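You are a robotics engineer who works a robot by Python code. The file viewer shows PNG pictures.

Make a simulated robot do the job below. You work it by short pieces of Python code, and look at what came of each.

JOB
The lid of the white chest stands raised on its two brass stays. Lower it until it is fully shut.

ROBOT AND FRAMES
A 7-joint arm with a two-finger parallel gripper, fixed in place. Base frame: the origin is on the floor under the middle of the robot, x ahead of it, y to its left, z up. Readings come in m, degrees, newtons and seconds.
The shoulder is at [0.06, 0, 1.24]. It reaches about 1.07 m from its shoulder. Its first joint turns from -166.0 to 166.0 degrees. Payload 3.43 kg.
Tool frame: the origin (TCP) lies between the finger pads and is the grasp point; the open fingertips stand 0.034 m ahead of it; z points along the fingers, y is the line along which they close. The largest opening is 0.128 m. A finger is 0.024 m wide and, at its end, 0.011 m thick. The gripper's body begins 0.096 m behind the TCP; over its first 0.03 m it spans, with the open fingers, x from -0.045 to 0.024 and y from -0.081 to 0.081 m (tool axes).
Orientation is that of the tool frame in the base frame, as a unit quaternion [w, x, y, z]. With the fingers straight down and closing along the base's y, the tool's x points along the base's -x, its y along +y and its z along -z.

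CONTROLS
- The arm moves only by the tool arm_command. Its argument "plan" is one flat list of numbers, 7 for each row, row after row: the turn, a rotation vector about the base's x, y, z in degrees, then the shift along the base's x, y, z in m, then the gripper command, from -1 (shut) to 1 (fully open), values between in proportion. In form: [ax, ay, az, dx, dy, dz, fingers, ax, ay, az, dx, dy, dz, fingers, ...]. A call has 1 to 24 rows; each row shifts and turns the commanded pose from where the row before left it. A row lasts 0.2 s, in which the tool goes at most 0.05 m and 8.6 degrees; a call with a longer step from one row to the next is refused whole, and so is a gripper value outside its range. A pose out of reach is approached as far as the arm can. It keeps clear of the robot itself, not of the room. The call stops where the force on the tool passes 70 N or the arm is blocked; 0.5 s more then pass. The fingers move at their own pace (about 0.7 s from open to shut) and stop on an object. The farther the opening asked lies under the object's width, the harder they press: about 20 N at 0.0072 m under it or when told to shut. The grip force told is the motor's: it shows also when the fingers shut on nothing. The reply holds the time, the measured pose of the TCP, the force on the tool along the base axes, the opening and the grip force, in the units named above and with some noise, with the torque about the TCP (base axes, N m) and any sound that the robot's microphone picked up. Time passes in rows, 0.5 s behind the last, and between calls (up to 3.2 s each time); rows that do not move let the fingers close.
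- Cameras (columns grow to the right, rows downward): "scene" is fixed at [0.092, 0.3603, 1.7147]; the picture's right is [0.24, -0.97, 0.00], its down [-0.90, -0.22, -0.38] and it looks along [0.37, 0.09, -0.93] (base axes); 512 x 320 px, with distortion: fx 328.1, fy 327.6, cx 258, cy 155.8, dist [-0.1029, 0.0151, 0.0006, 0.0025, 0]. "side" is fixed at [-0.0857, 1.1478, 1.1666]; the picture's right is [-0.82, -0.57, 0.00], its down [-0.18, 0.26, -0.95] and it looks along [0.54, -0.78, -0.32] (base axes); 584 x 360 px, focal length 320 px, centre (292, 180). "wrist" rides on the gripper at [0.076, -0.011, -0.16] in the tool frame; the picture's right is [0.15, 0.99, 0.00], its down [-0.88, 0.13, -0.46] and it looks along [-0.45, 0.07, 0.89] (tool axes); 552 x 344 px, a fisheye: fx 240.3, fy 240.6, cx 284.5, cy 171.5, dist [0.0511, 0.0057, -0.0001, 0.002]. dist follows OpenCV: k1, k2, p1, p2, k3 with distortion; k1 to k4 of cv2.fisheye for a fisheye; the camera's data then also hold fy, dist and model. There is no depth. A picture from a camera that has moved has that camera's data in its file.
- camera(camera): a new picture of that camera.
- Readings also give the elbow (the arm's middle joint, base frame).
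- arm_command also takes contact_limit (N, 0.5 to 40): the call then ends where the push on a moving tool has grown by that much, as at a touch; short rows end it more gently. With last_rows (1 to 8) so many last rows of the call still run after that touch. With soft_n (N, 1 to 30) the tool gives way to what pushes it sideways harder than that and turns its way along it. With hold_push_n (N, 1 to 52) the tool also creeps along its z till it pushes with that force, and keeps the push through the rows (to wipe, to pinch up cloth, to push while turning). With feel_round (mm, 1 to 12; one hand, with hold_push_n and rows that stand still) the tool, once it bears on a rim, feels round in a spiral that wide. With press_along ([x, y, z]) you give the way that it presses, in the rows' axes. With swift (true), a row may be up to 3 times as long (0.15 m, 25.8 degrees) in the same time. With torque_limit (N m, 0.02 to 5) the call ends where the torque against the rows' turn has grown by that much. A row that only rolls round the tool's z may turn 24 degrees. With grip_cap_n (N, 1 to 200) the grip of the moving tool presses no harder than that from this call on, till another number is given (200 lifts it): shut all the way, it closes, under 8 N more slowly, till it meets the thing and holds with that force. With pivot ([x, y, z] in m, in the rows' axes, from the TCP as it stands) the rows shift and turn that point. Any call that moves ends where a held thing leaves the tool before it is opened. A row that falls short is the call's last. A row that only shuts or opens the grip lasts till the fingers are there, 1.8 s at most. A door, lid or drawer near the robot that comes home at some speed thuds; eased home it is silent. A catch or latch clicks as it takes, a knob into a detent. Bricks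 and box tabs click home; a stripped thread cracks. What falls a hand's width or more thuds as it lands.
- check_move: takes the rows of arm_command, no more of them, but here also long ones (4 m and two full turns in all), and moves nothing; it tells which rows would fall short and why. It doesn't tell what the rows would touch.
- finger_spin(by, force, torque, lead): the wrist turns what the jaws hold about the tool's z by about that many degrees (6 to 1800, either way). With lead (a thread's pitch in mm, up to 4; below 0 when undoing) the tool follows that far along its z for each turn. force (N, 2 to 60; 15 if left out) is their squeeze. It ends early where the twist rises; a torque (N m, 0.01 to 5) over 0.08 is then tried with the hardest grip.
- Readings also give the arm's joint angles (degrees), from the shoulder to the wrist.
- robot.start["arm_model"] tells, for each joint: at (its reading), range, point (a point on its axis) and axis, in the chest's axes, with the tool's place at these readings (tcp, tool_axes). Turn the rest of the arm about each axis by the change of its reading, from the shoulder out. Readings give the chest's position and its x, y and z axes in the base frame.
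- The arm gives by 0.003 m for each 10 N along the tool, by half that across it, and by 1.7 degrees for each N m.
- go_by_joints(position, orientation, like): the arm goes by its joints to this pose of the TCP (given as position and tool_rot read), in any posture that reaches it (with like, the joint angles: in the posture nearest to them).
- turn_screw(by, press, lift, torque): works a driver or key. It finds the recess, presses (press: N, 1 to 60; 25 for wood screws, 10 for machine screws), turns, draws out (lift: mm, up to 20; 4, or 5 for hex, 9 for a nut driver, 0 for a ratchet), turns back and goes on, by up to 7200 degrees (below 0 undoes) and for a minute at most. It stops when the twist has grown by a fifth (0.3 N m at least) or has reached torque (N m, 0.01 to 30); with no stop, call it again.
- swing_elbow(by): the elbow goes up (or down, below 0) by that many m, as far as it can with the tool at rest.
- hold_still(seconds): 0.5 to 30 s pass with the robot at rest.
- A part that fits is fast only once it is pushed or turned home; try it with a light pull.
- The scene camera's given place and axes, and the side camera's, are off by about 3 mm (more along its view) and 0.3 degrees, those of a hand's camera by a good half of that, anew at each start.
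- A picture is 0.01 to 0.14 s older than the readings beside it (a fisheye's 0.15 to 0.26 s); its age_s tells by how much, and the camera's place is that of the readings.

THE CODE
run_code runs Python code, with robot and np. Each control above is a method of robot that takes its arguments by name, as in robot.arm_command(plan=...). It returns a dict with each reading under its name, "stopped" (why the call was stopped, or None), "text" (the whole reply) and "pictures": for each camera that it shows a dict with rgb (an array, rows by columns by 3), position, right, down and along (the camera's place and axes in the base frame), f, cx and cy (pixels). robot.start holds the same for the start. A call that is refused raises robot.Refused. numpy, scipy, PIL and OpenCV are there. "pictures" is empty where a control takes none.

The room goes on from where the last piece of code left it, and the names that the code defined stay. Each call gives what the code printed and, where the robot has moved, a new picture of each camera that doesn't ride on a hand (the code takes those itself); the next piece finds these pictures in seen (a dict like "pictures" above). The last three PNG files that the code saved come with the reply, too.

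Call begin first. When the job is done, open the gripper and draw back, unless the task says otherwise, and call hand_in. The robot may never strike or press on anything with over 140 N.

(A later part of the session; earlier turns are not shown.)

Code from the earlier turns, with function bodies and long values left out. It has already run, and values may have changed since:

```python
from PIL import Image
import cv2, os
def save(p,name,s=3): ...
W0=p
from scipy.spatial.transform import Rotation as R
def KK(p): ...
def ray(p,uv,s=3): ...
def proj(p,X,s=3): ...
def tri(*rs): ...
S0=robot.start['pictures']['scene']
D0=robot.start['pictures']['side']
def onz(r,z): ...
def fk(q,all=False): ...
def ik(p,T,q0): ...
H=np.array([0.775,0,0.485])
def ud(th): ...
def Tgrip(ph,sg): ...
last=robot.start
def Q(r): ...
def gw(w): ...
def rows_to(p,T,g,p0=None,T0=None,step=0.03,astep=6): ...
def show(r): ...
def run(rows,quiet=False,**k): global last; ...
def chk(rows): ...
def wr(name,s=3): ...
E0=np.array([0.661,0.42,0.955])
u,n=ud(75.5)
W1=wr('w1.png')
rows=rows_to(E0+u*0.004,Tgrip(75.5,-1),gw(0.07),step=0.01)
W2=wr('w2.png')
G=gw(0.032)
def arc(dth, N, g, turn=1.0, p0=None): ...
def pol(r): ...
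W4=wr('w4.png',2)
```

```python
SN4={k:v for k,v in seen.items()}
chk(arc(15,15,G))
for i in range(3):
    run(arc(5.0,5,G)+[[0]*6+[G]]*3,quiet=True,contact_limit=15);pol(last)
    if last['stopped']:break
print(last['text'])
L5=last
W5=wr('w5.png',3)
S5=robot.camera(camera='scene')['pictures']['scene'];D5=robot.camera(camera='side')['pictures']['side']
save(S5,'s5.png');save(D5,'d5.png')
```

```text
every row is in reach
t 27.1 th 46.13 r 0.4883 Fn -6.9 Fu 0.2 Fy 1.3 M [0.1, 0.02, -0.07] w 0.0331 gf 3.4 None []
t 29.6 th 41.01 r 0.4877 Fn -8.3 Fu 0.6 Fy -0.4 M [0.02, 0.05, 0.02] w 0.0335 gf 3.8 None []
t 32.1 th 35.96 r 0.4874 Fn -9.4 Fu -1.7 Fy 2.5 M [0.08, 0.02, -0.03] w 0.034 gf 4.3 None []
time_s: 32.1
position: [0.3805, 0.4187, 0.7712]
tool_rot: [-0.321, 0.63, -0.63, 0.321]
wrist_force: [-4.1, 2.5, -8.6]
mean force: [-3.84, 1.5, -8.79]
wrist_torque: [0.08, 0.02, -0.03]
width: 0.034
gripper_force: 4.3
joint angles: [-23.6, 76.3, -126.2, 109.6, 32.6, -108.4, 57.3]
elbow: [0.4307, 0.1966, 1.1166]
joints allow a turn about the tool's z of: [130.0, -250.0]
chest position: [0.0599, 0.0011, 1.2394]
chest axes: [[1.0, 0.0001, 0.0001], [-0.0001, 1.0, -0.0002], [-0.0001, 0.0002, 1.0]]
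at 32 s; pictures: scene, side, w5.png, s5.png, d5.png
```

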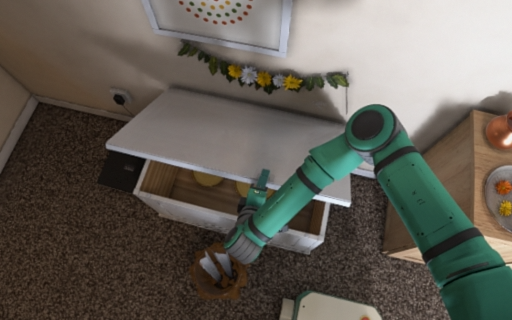

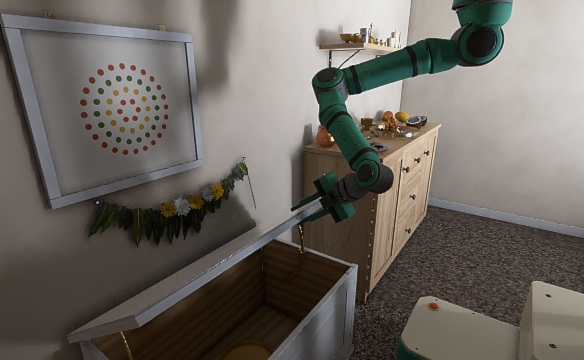

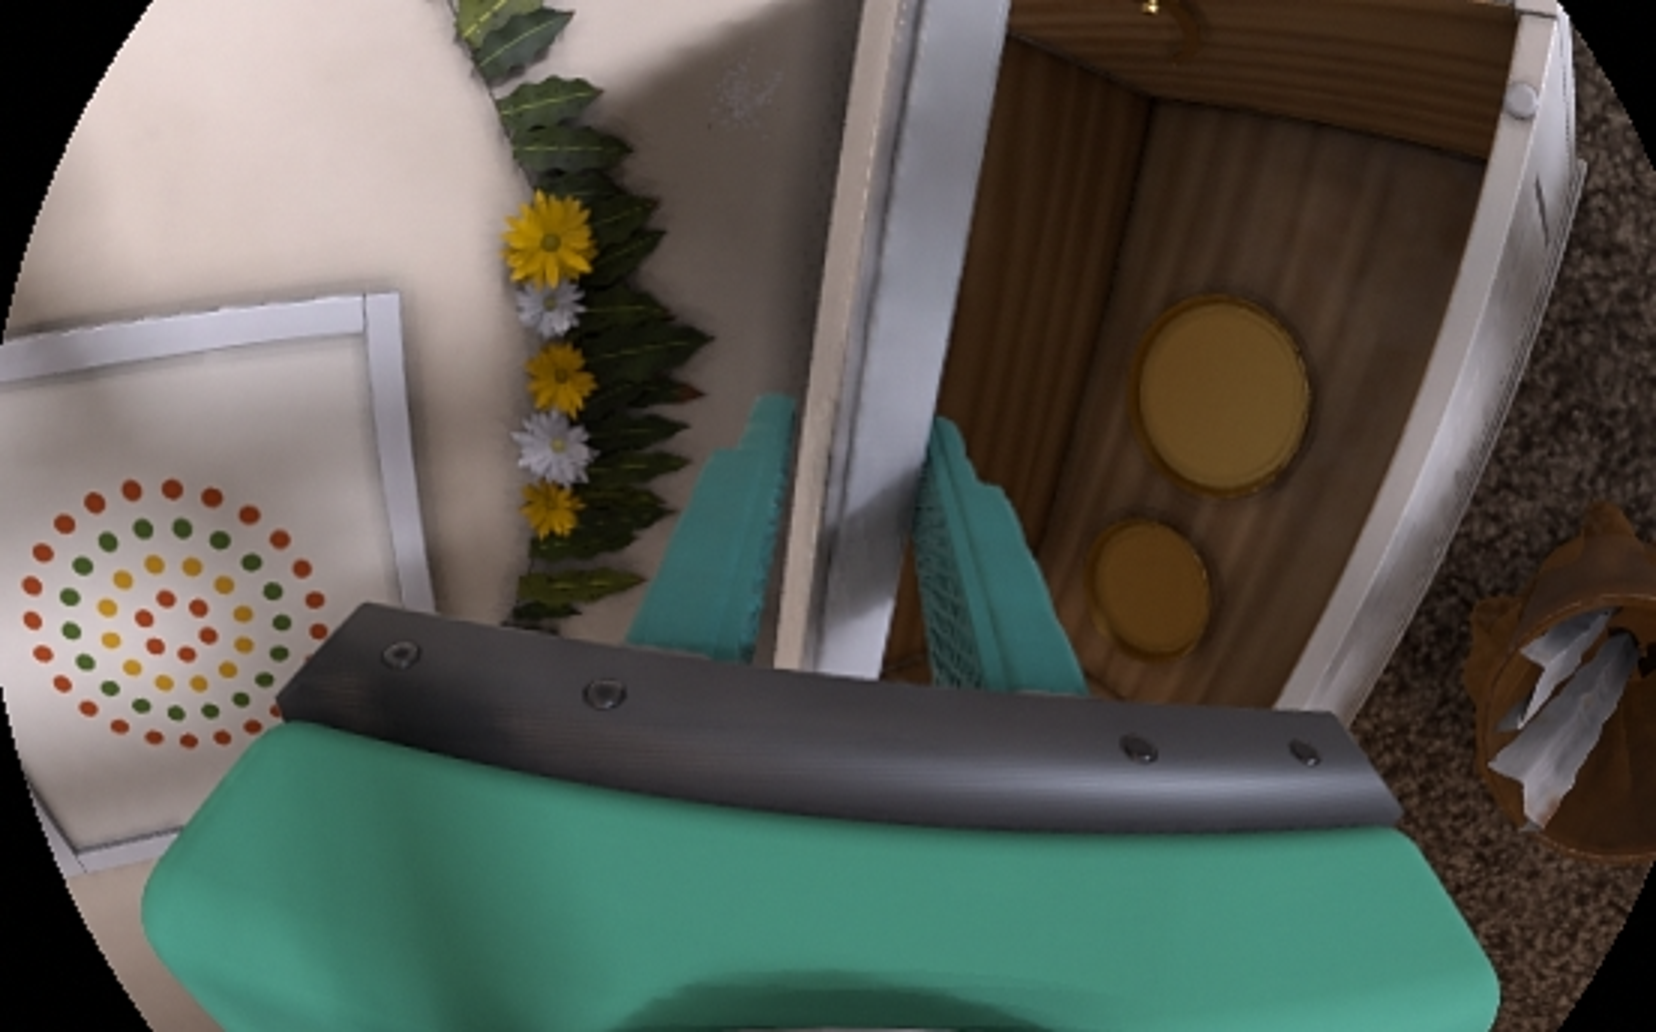

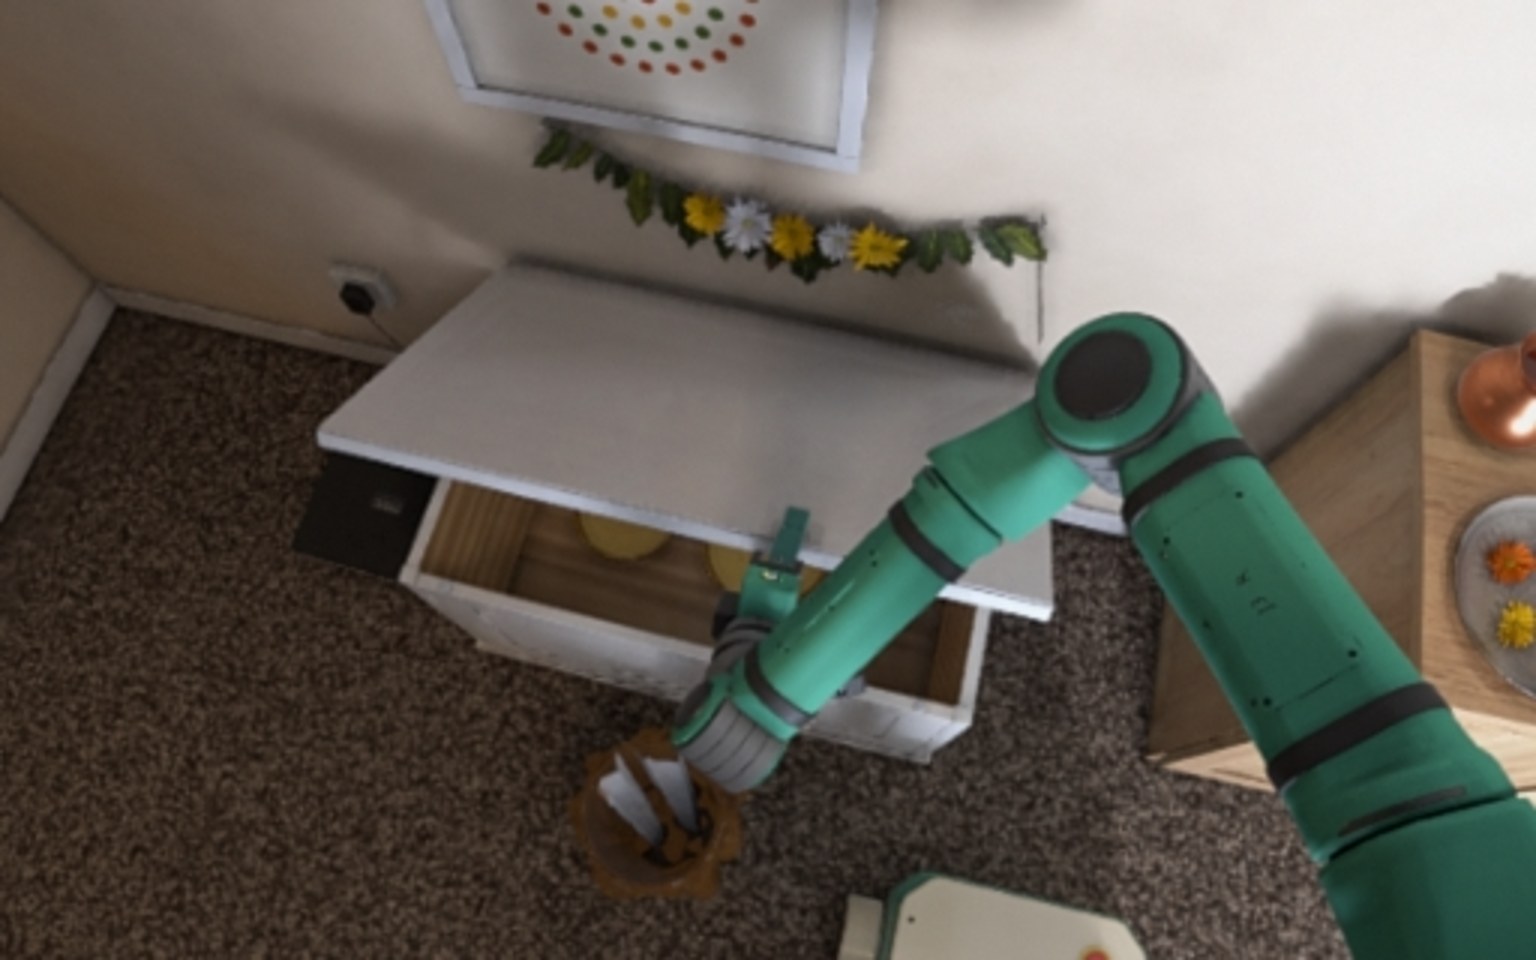

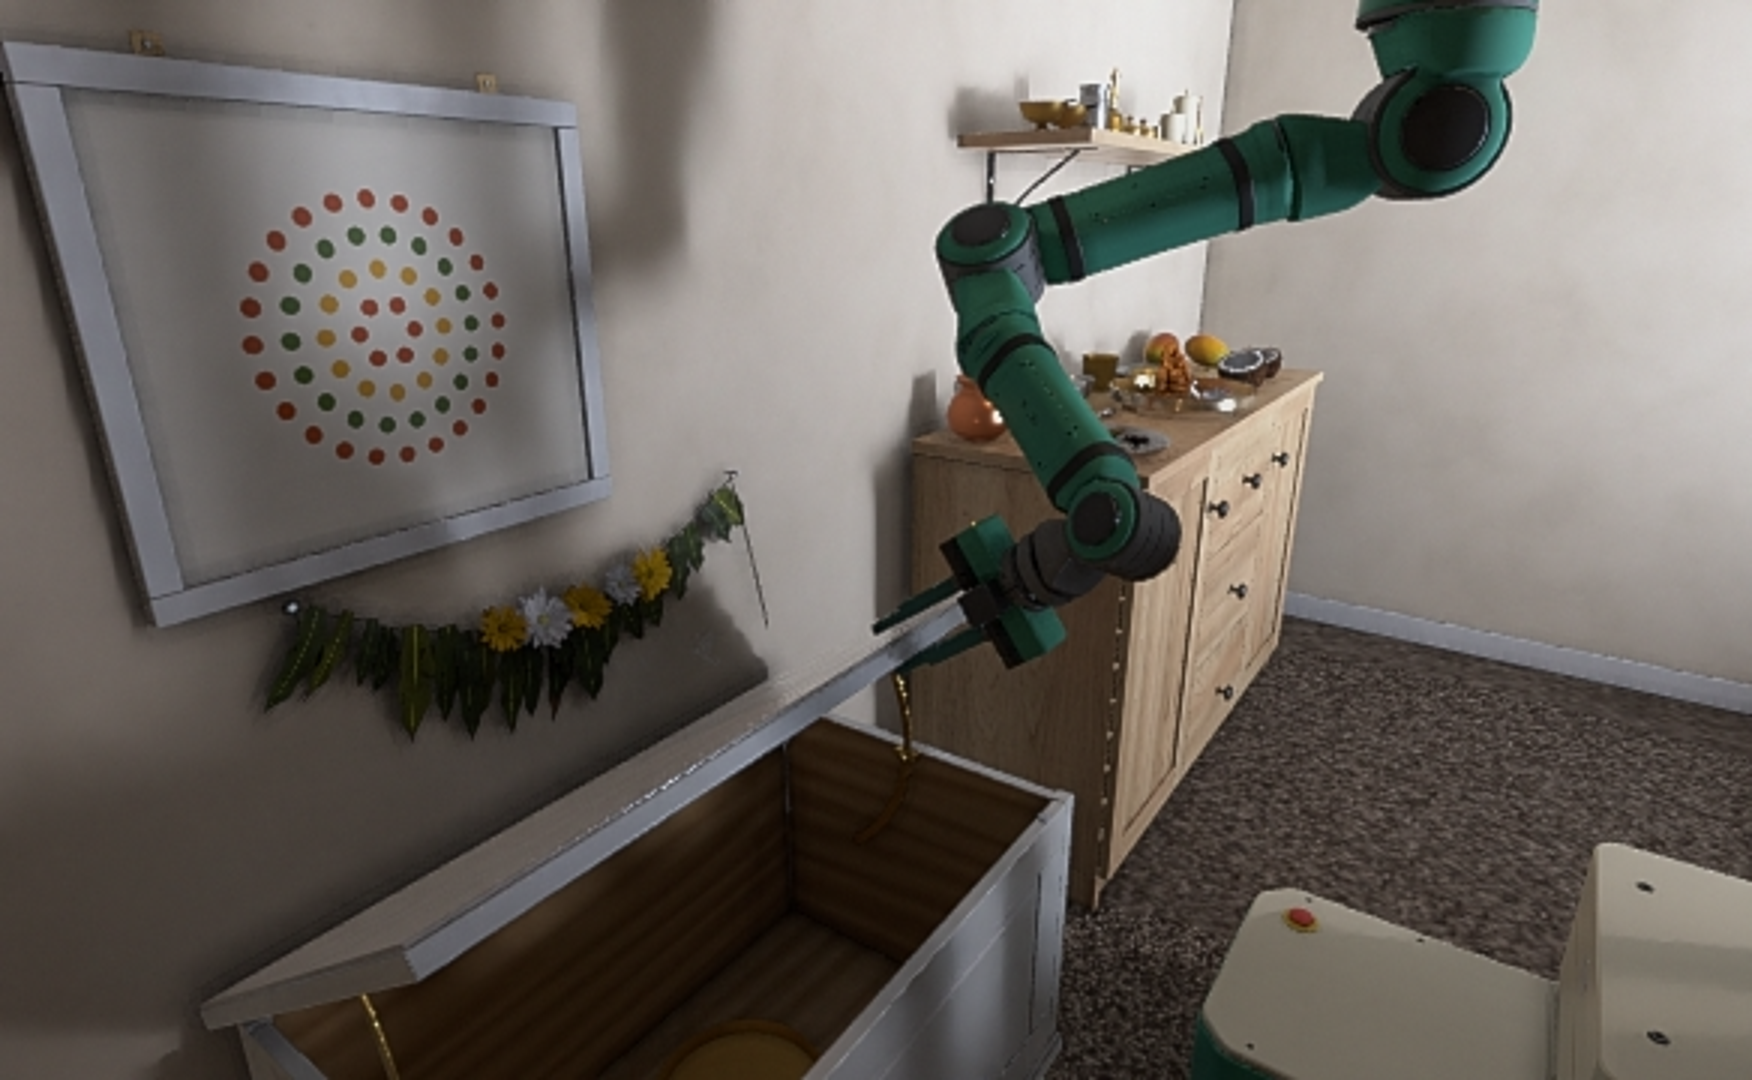

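```python
def line_y(*rs):
    A=[];b=[]
    for o,d in rs:
        m=np.array([-d[2],d[0]]);m/=np.linalg.norm(m);A.append(m);b.append(m@o[[0,2]])
    A=np.array(A);b=np.array(b);x=np.linalg.lstsq(A,b,rcond=None)[0];return x,A@x-b
print('Llow',tri(ray(S5,(319,445)),ray(D5,(416,981))),'Lup',tri(ray(S5,(318,432)),ray(D5,(405,950))))
print('back low',tri(ray(D5,(208,1029)),ray(S5,(510,272))))
def crop(p,c,name,h=25,s=16):
    x,y=int(c[0]/3),int(c[1]/3); im=Image.fromarray(p['rgb']).crop((x-h,y-h,x+h,y+h)).resize((2*h*s,2*h*s),Image.BICUBIC); im.save(name); print(name,'origin',x-h,y-h,'scale',s)
e,res=line_y(ray(W5,(966,230)),ray(W5,(940,390)),ray(W5,(884,670)),ray(S5,(319,445)),ray(S5,(1048,621)),ray(D5,(416,981)),ray(D5,(800,731)))
print(e,res,'r',np.linalg.norm(e-H[[0,2]]))
T=Q(L5);print('edge in tool',T.T@(np.array([e[0],L5['position'][1],e[1]])-L5['position']))
print('rim outer',line_y(ray(W5,(1500,270)),ray(W5,(1420,500)),ray(W2,(1400,300)),ray(W2,(1300,575)),ray(W1,(1330,290)),ray(W1,(1240,555)),ray(D5,(900,990)),ray(S0,(700,660))))
print('bucket',tri(ray(W5,(1490,765)),ray(S0,(600,783))),tri(ray(W5,(1530,827)),ray(S0,(615,755))),tri(ray(W4,(995,470),2),ray(W2,(1375,555))))
def overlay(p,lines,name,s=3):
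    im=np.array(Image.fromarray(p['rgb']).resize((p['rgb'].shape[1]*s,p['rgb'].shape[0]*s),Image.BICUBIC))
    for X,c in lines:
        for uv in proj(p,X,s):
            if np.all(np.abs(uv)<5000): cv2.circle(im,(int(round(uv[0])),int(round(uv[1]))),1,c,-1)
    Image.fromarray(im).save(name)
def ly(x,z,y0=0.17,y1=0.92,n=40): return np.array([[x,y,z] for y in np.linspace(y0,y1,n)])
ls=[(ly(0.306,0.485),(255,0,0)),(ly(0.324,0.485),(0,255,0)),(ly(*e),(255,255,0))]
overlay(W5,ls,'o1.png');overlay(W2,ls[:2],'o2.png');overlay(D5,ls,'o3.png')
```

```text
Llow (array([0.3781, 0.9422, 0.757 ]), array([0.0017, 0.0017])) Lup (array([0.3876, 0.9405, 0.7724]), array([0.0014, 0.0014]))
back low (array([0.7928, 0.9412, 0.4789]), array([0.0036, 0.0036]))
[0.3803 0.7502] [ 0.0004  0.0015  0.0021 -0.0012  0.0006 -0.0022 -0.0013] r 0.4754938365415005
edge in tool [0.     0.0171 0.0122]
rim outer (array([0.3021, 0.4843]), array([ 0.0021,  0.0047, -0.0014,  0.0041, -0.0047, -0.0005, -0.002 ,
       -0.0026]))
bucket (array([0.1494, 0.6443, 0.2211]), array([0.0138, 0.0138])) (array([0.1594, 0.58  , 0.4334]), array([0.0133, 0.0133])) (array([0.1138, 0.6354, 0.3036]), array([0.0007, 0.0007]))
at 32 s; pictures: o1.png, o2.png, o3.png
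```

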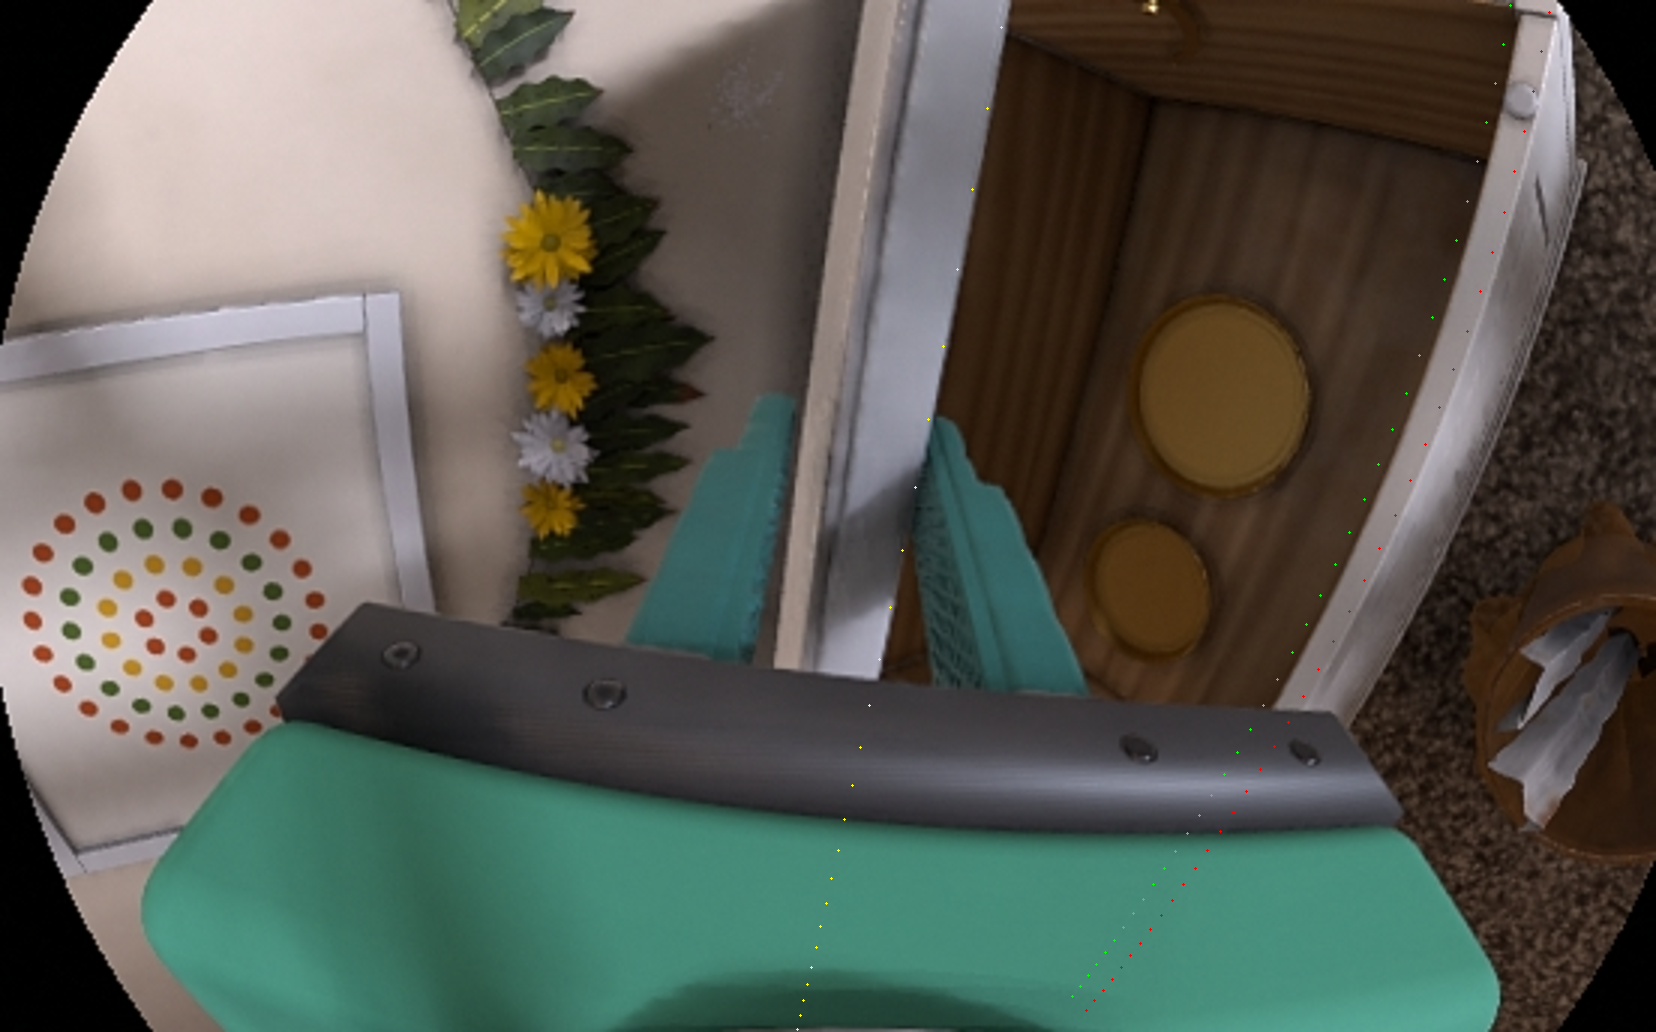

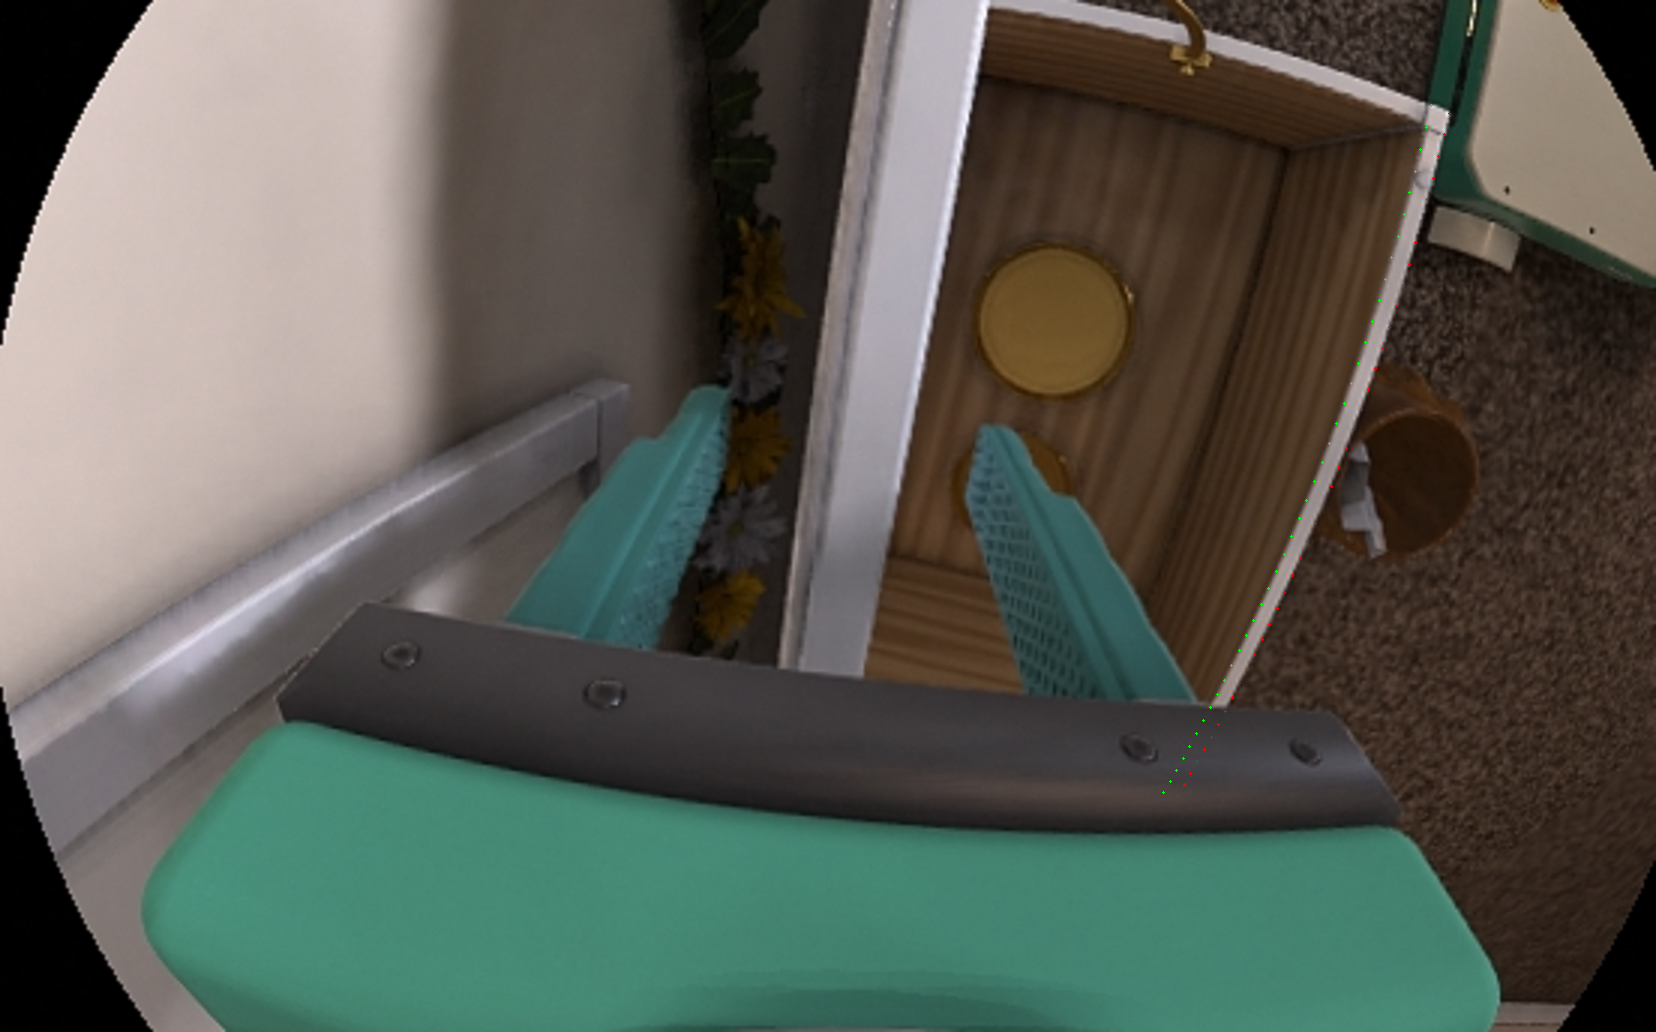

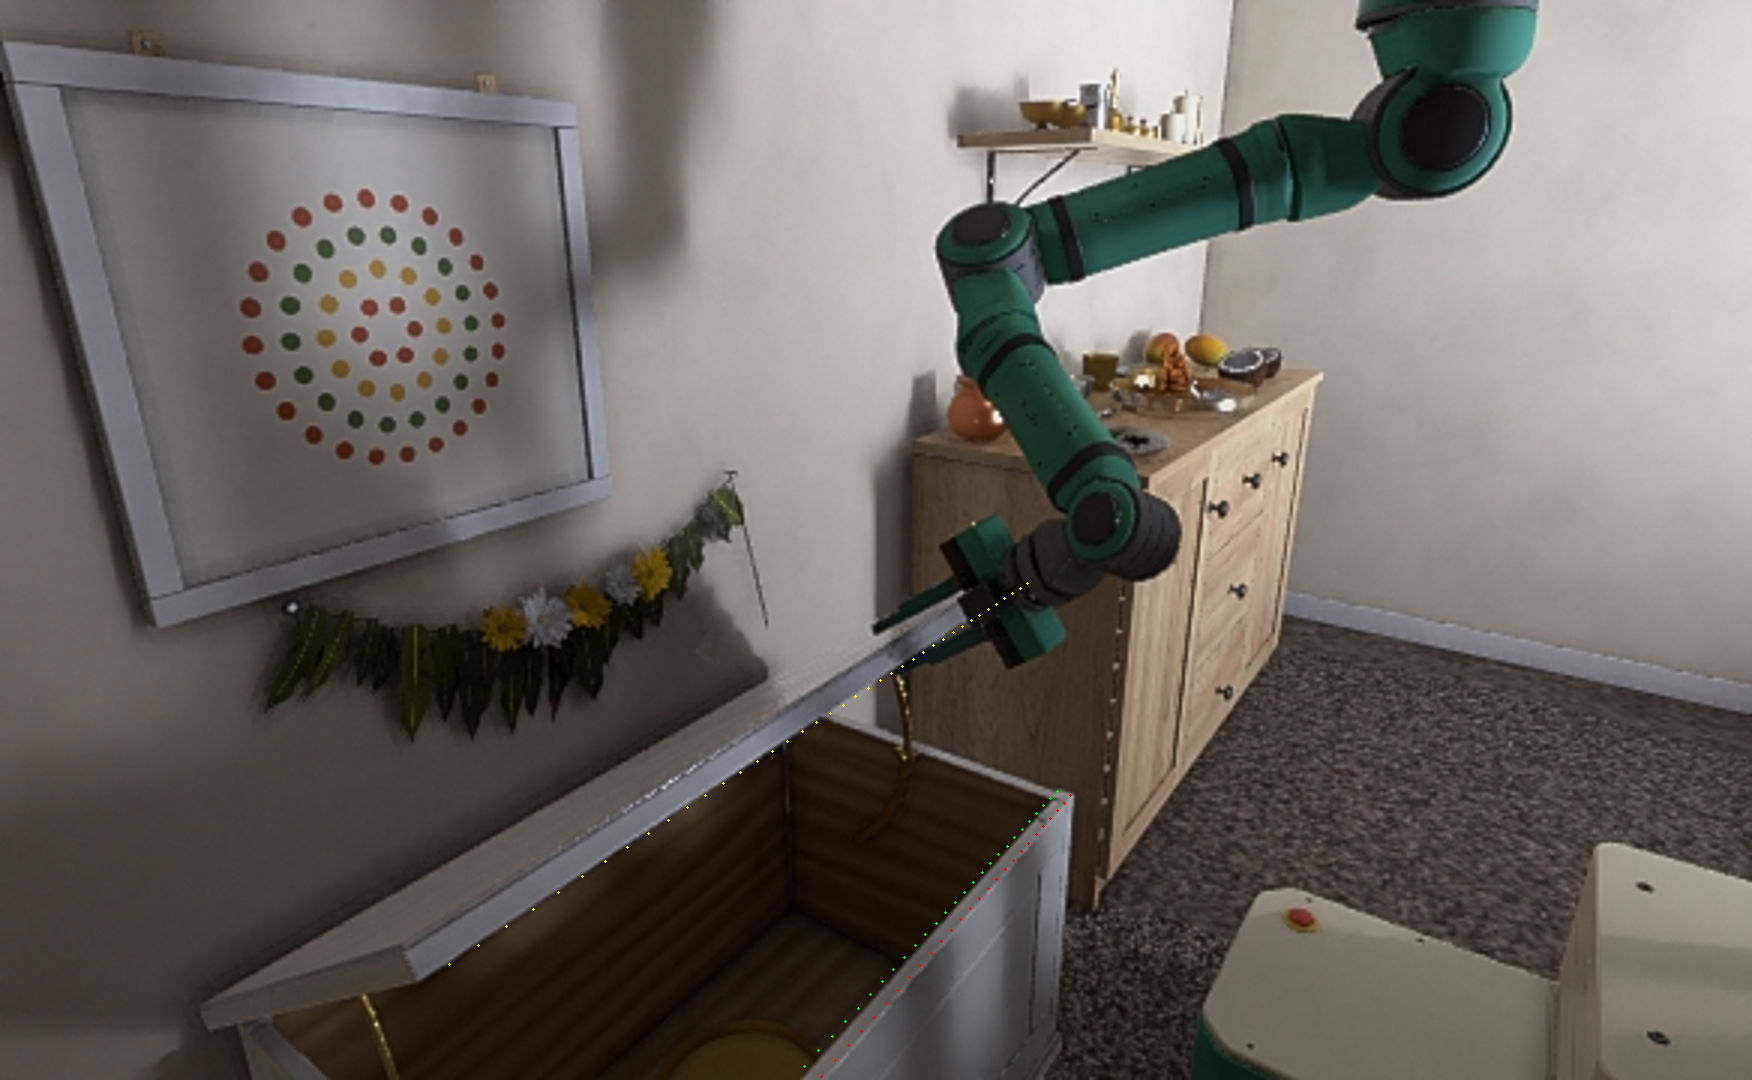

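```python
H2=np.array([0.783,0,0.489]);LL=0.483
PH=36.0; Tf=Tgrip(PH,-1); uf,nf=ud(PH); Y=0.419
def tcp_for(C,d,w): # C: contact point, d: length of finger beyond it
    return C+(d-0.034)*(-uf)+(w/2+0.001)*nf
def edge(th): return H2+LL*ud(th)[0]+[0,Y,0]
def seq(poses,T=None):
    p=np.array(last['position']);rows=[];rv=np.degrees(R.from_matrix((Tf if T is None else T)@Q(last).T).as_rotvec())
    for q,w in poses: rows.append(list(rv/len(poses))+list(q-p)+[gw(w)]);p=q
    return rows
print(tcp_for(edge(33.1),0.024,0.032),last['position'])
ps=[(tcp_for(edge(th),d,w),w) for th,d,w in zip(np.linspace(33.1,25,11)[1:],np.linspace(0.024,0.03,11)[1:],np.linspace(0.032,0.072,11)[1:])]
ps2=[(tcp_for(edge(th),0.03,0.072),0.072) for th in np.linspace(25,0,11)[1:]]
chk(seq(ps+ps2))
run(seq(ps)+[[0]*6+[gw(0.072)]]*3,quiet=True,contact_limit=15);show(last)
L6=last;W6=wr('w6.png',2);S6=robot.camera(camera='scene')['pictures']['scene'];D6=robot.camera(camera='side')['pictures']['side']
```

```text
[0.3803 0.419  0.7724] [0.3805, 0.4187, 0.7712]
every row is in reach
t 34.9 p [0.363, 0.4187, 0.7257] F [-10.1, 1.5, -7.4] M [0.14, 0.16, -0.14] w 0.0743 gf 6.1 q [-25.9, 72.0, -128.4, 105.3, 30.2, -106.9, 59.2] stop None
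at 35 s; pictures: scene, side, w6.png
```

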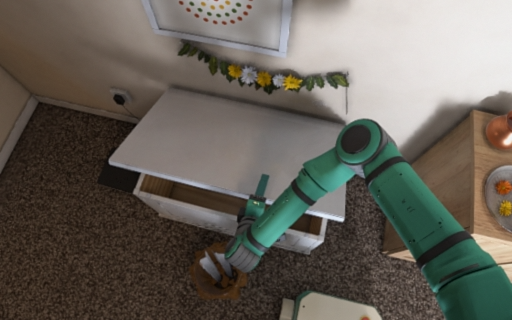

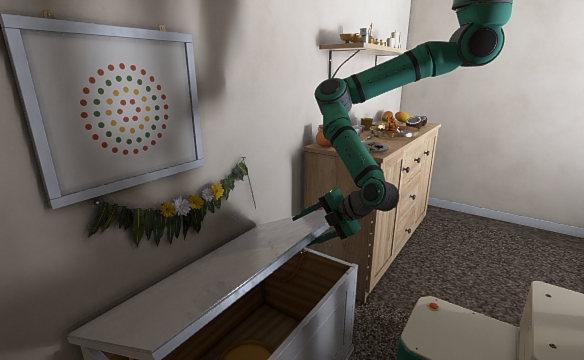

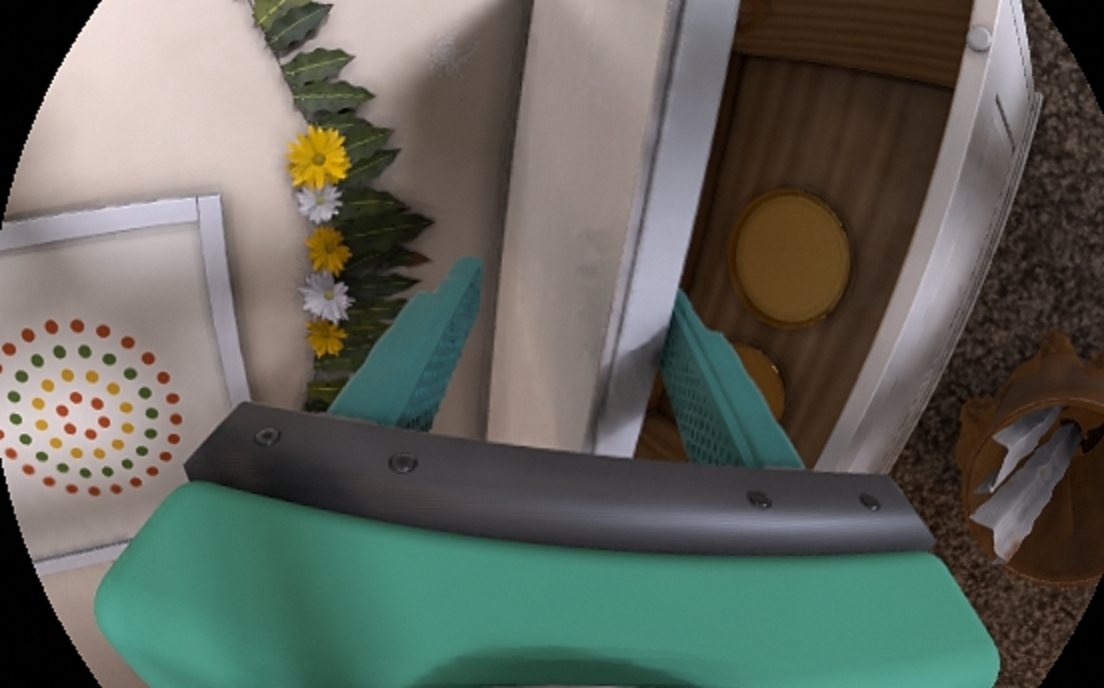

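```python
def snap():
    return dict(L=last,W=robot.camera(camera='wrist')['pictures']['wrist'],S=robot.camera(camera='scene')['pictures']['scene'],D=robot.camera(camera='side')['pictures']['side'])
SN={5:dict(L=L5,W=W5,S=S5,D=D5),6:dict(L=L6,W=W6,S=S6,D=D6)}
w=0.072
for k,(a,b) in zip((7,8),((25,16),(16,8))):
    ps=[(tcp_for(edge(th),0.03,w),w) for th in np.linspace(a,b,11)[1:]]
    run(seq(ps)+[[0]*6+[gw(w)]]*4,quiet=True,contact_limit=12);show(last);SN[k]=snap()
    if last['stopped']:break
print(last['text'])
save(SN[k]['W'],'w.png');save(SN[k]['S'],'s.png');save(SN[k]['D'],'d.png')
```

```text
t 38.9 p [0.3356, 0.4188, 0.654] F [-11.3, 0.7, -10.8] M [0.01, 0.08, -0.02] w 0.0751 gf 7.1 q [-30.6, 64.8, -130.8, 95.7, 27.7, -104.3, 61.6] stop None
t 42.5 p [0.3216, 0.4193, 0.588] F [-14.1, 2.4, -11.7] M [0.14, 0.07, -0.19] w 0.0761 gf 9.0 q [-34.1, 58.5, -132.1, 85.7, 24.7, -99.5, 62.6] stop None
time_s: 42.5
position: [0.3216, 0.4193, 0.588]
tool_rot: [-0.323, 0.631, -0.629, 0.319]
wrist_force: [-14.1, 2.4, -11.7]
mean force: [-13.72, 1.62, -11.34]
wrist_torque: [0.14, 0.07, -0.19]
width: 0.0761
gripper_force: 9.0
joint angles: [-34.1, 58.5, -132.1, 85.7, 24.7, -99.5, 62.6]
elbow: [0.3366, 0.2255, 0.99]
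joints allow a turn about the tool's z of: [180.0, -250.0]
chest position: [0.0598, 0.0011, 1.2395]
chest axes: [[1.0, 0.0001, 0.0002], [-0.0001, 1.0, -0.0002], [-0.0002, 0.0002, 1.0]]
at 43 s; pictures: scene, side, w.png, s.png, d.png
```

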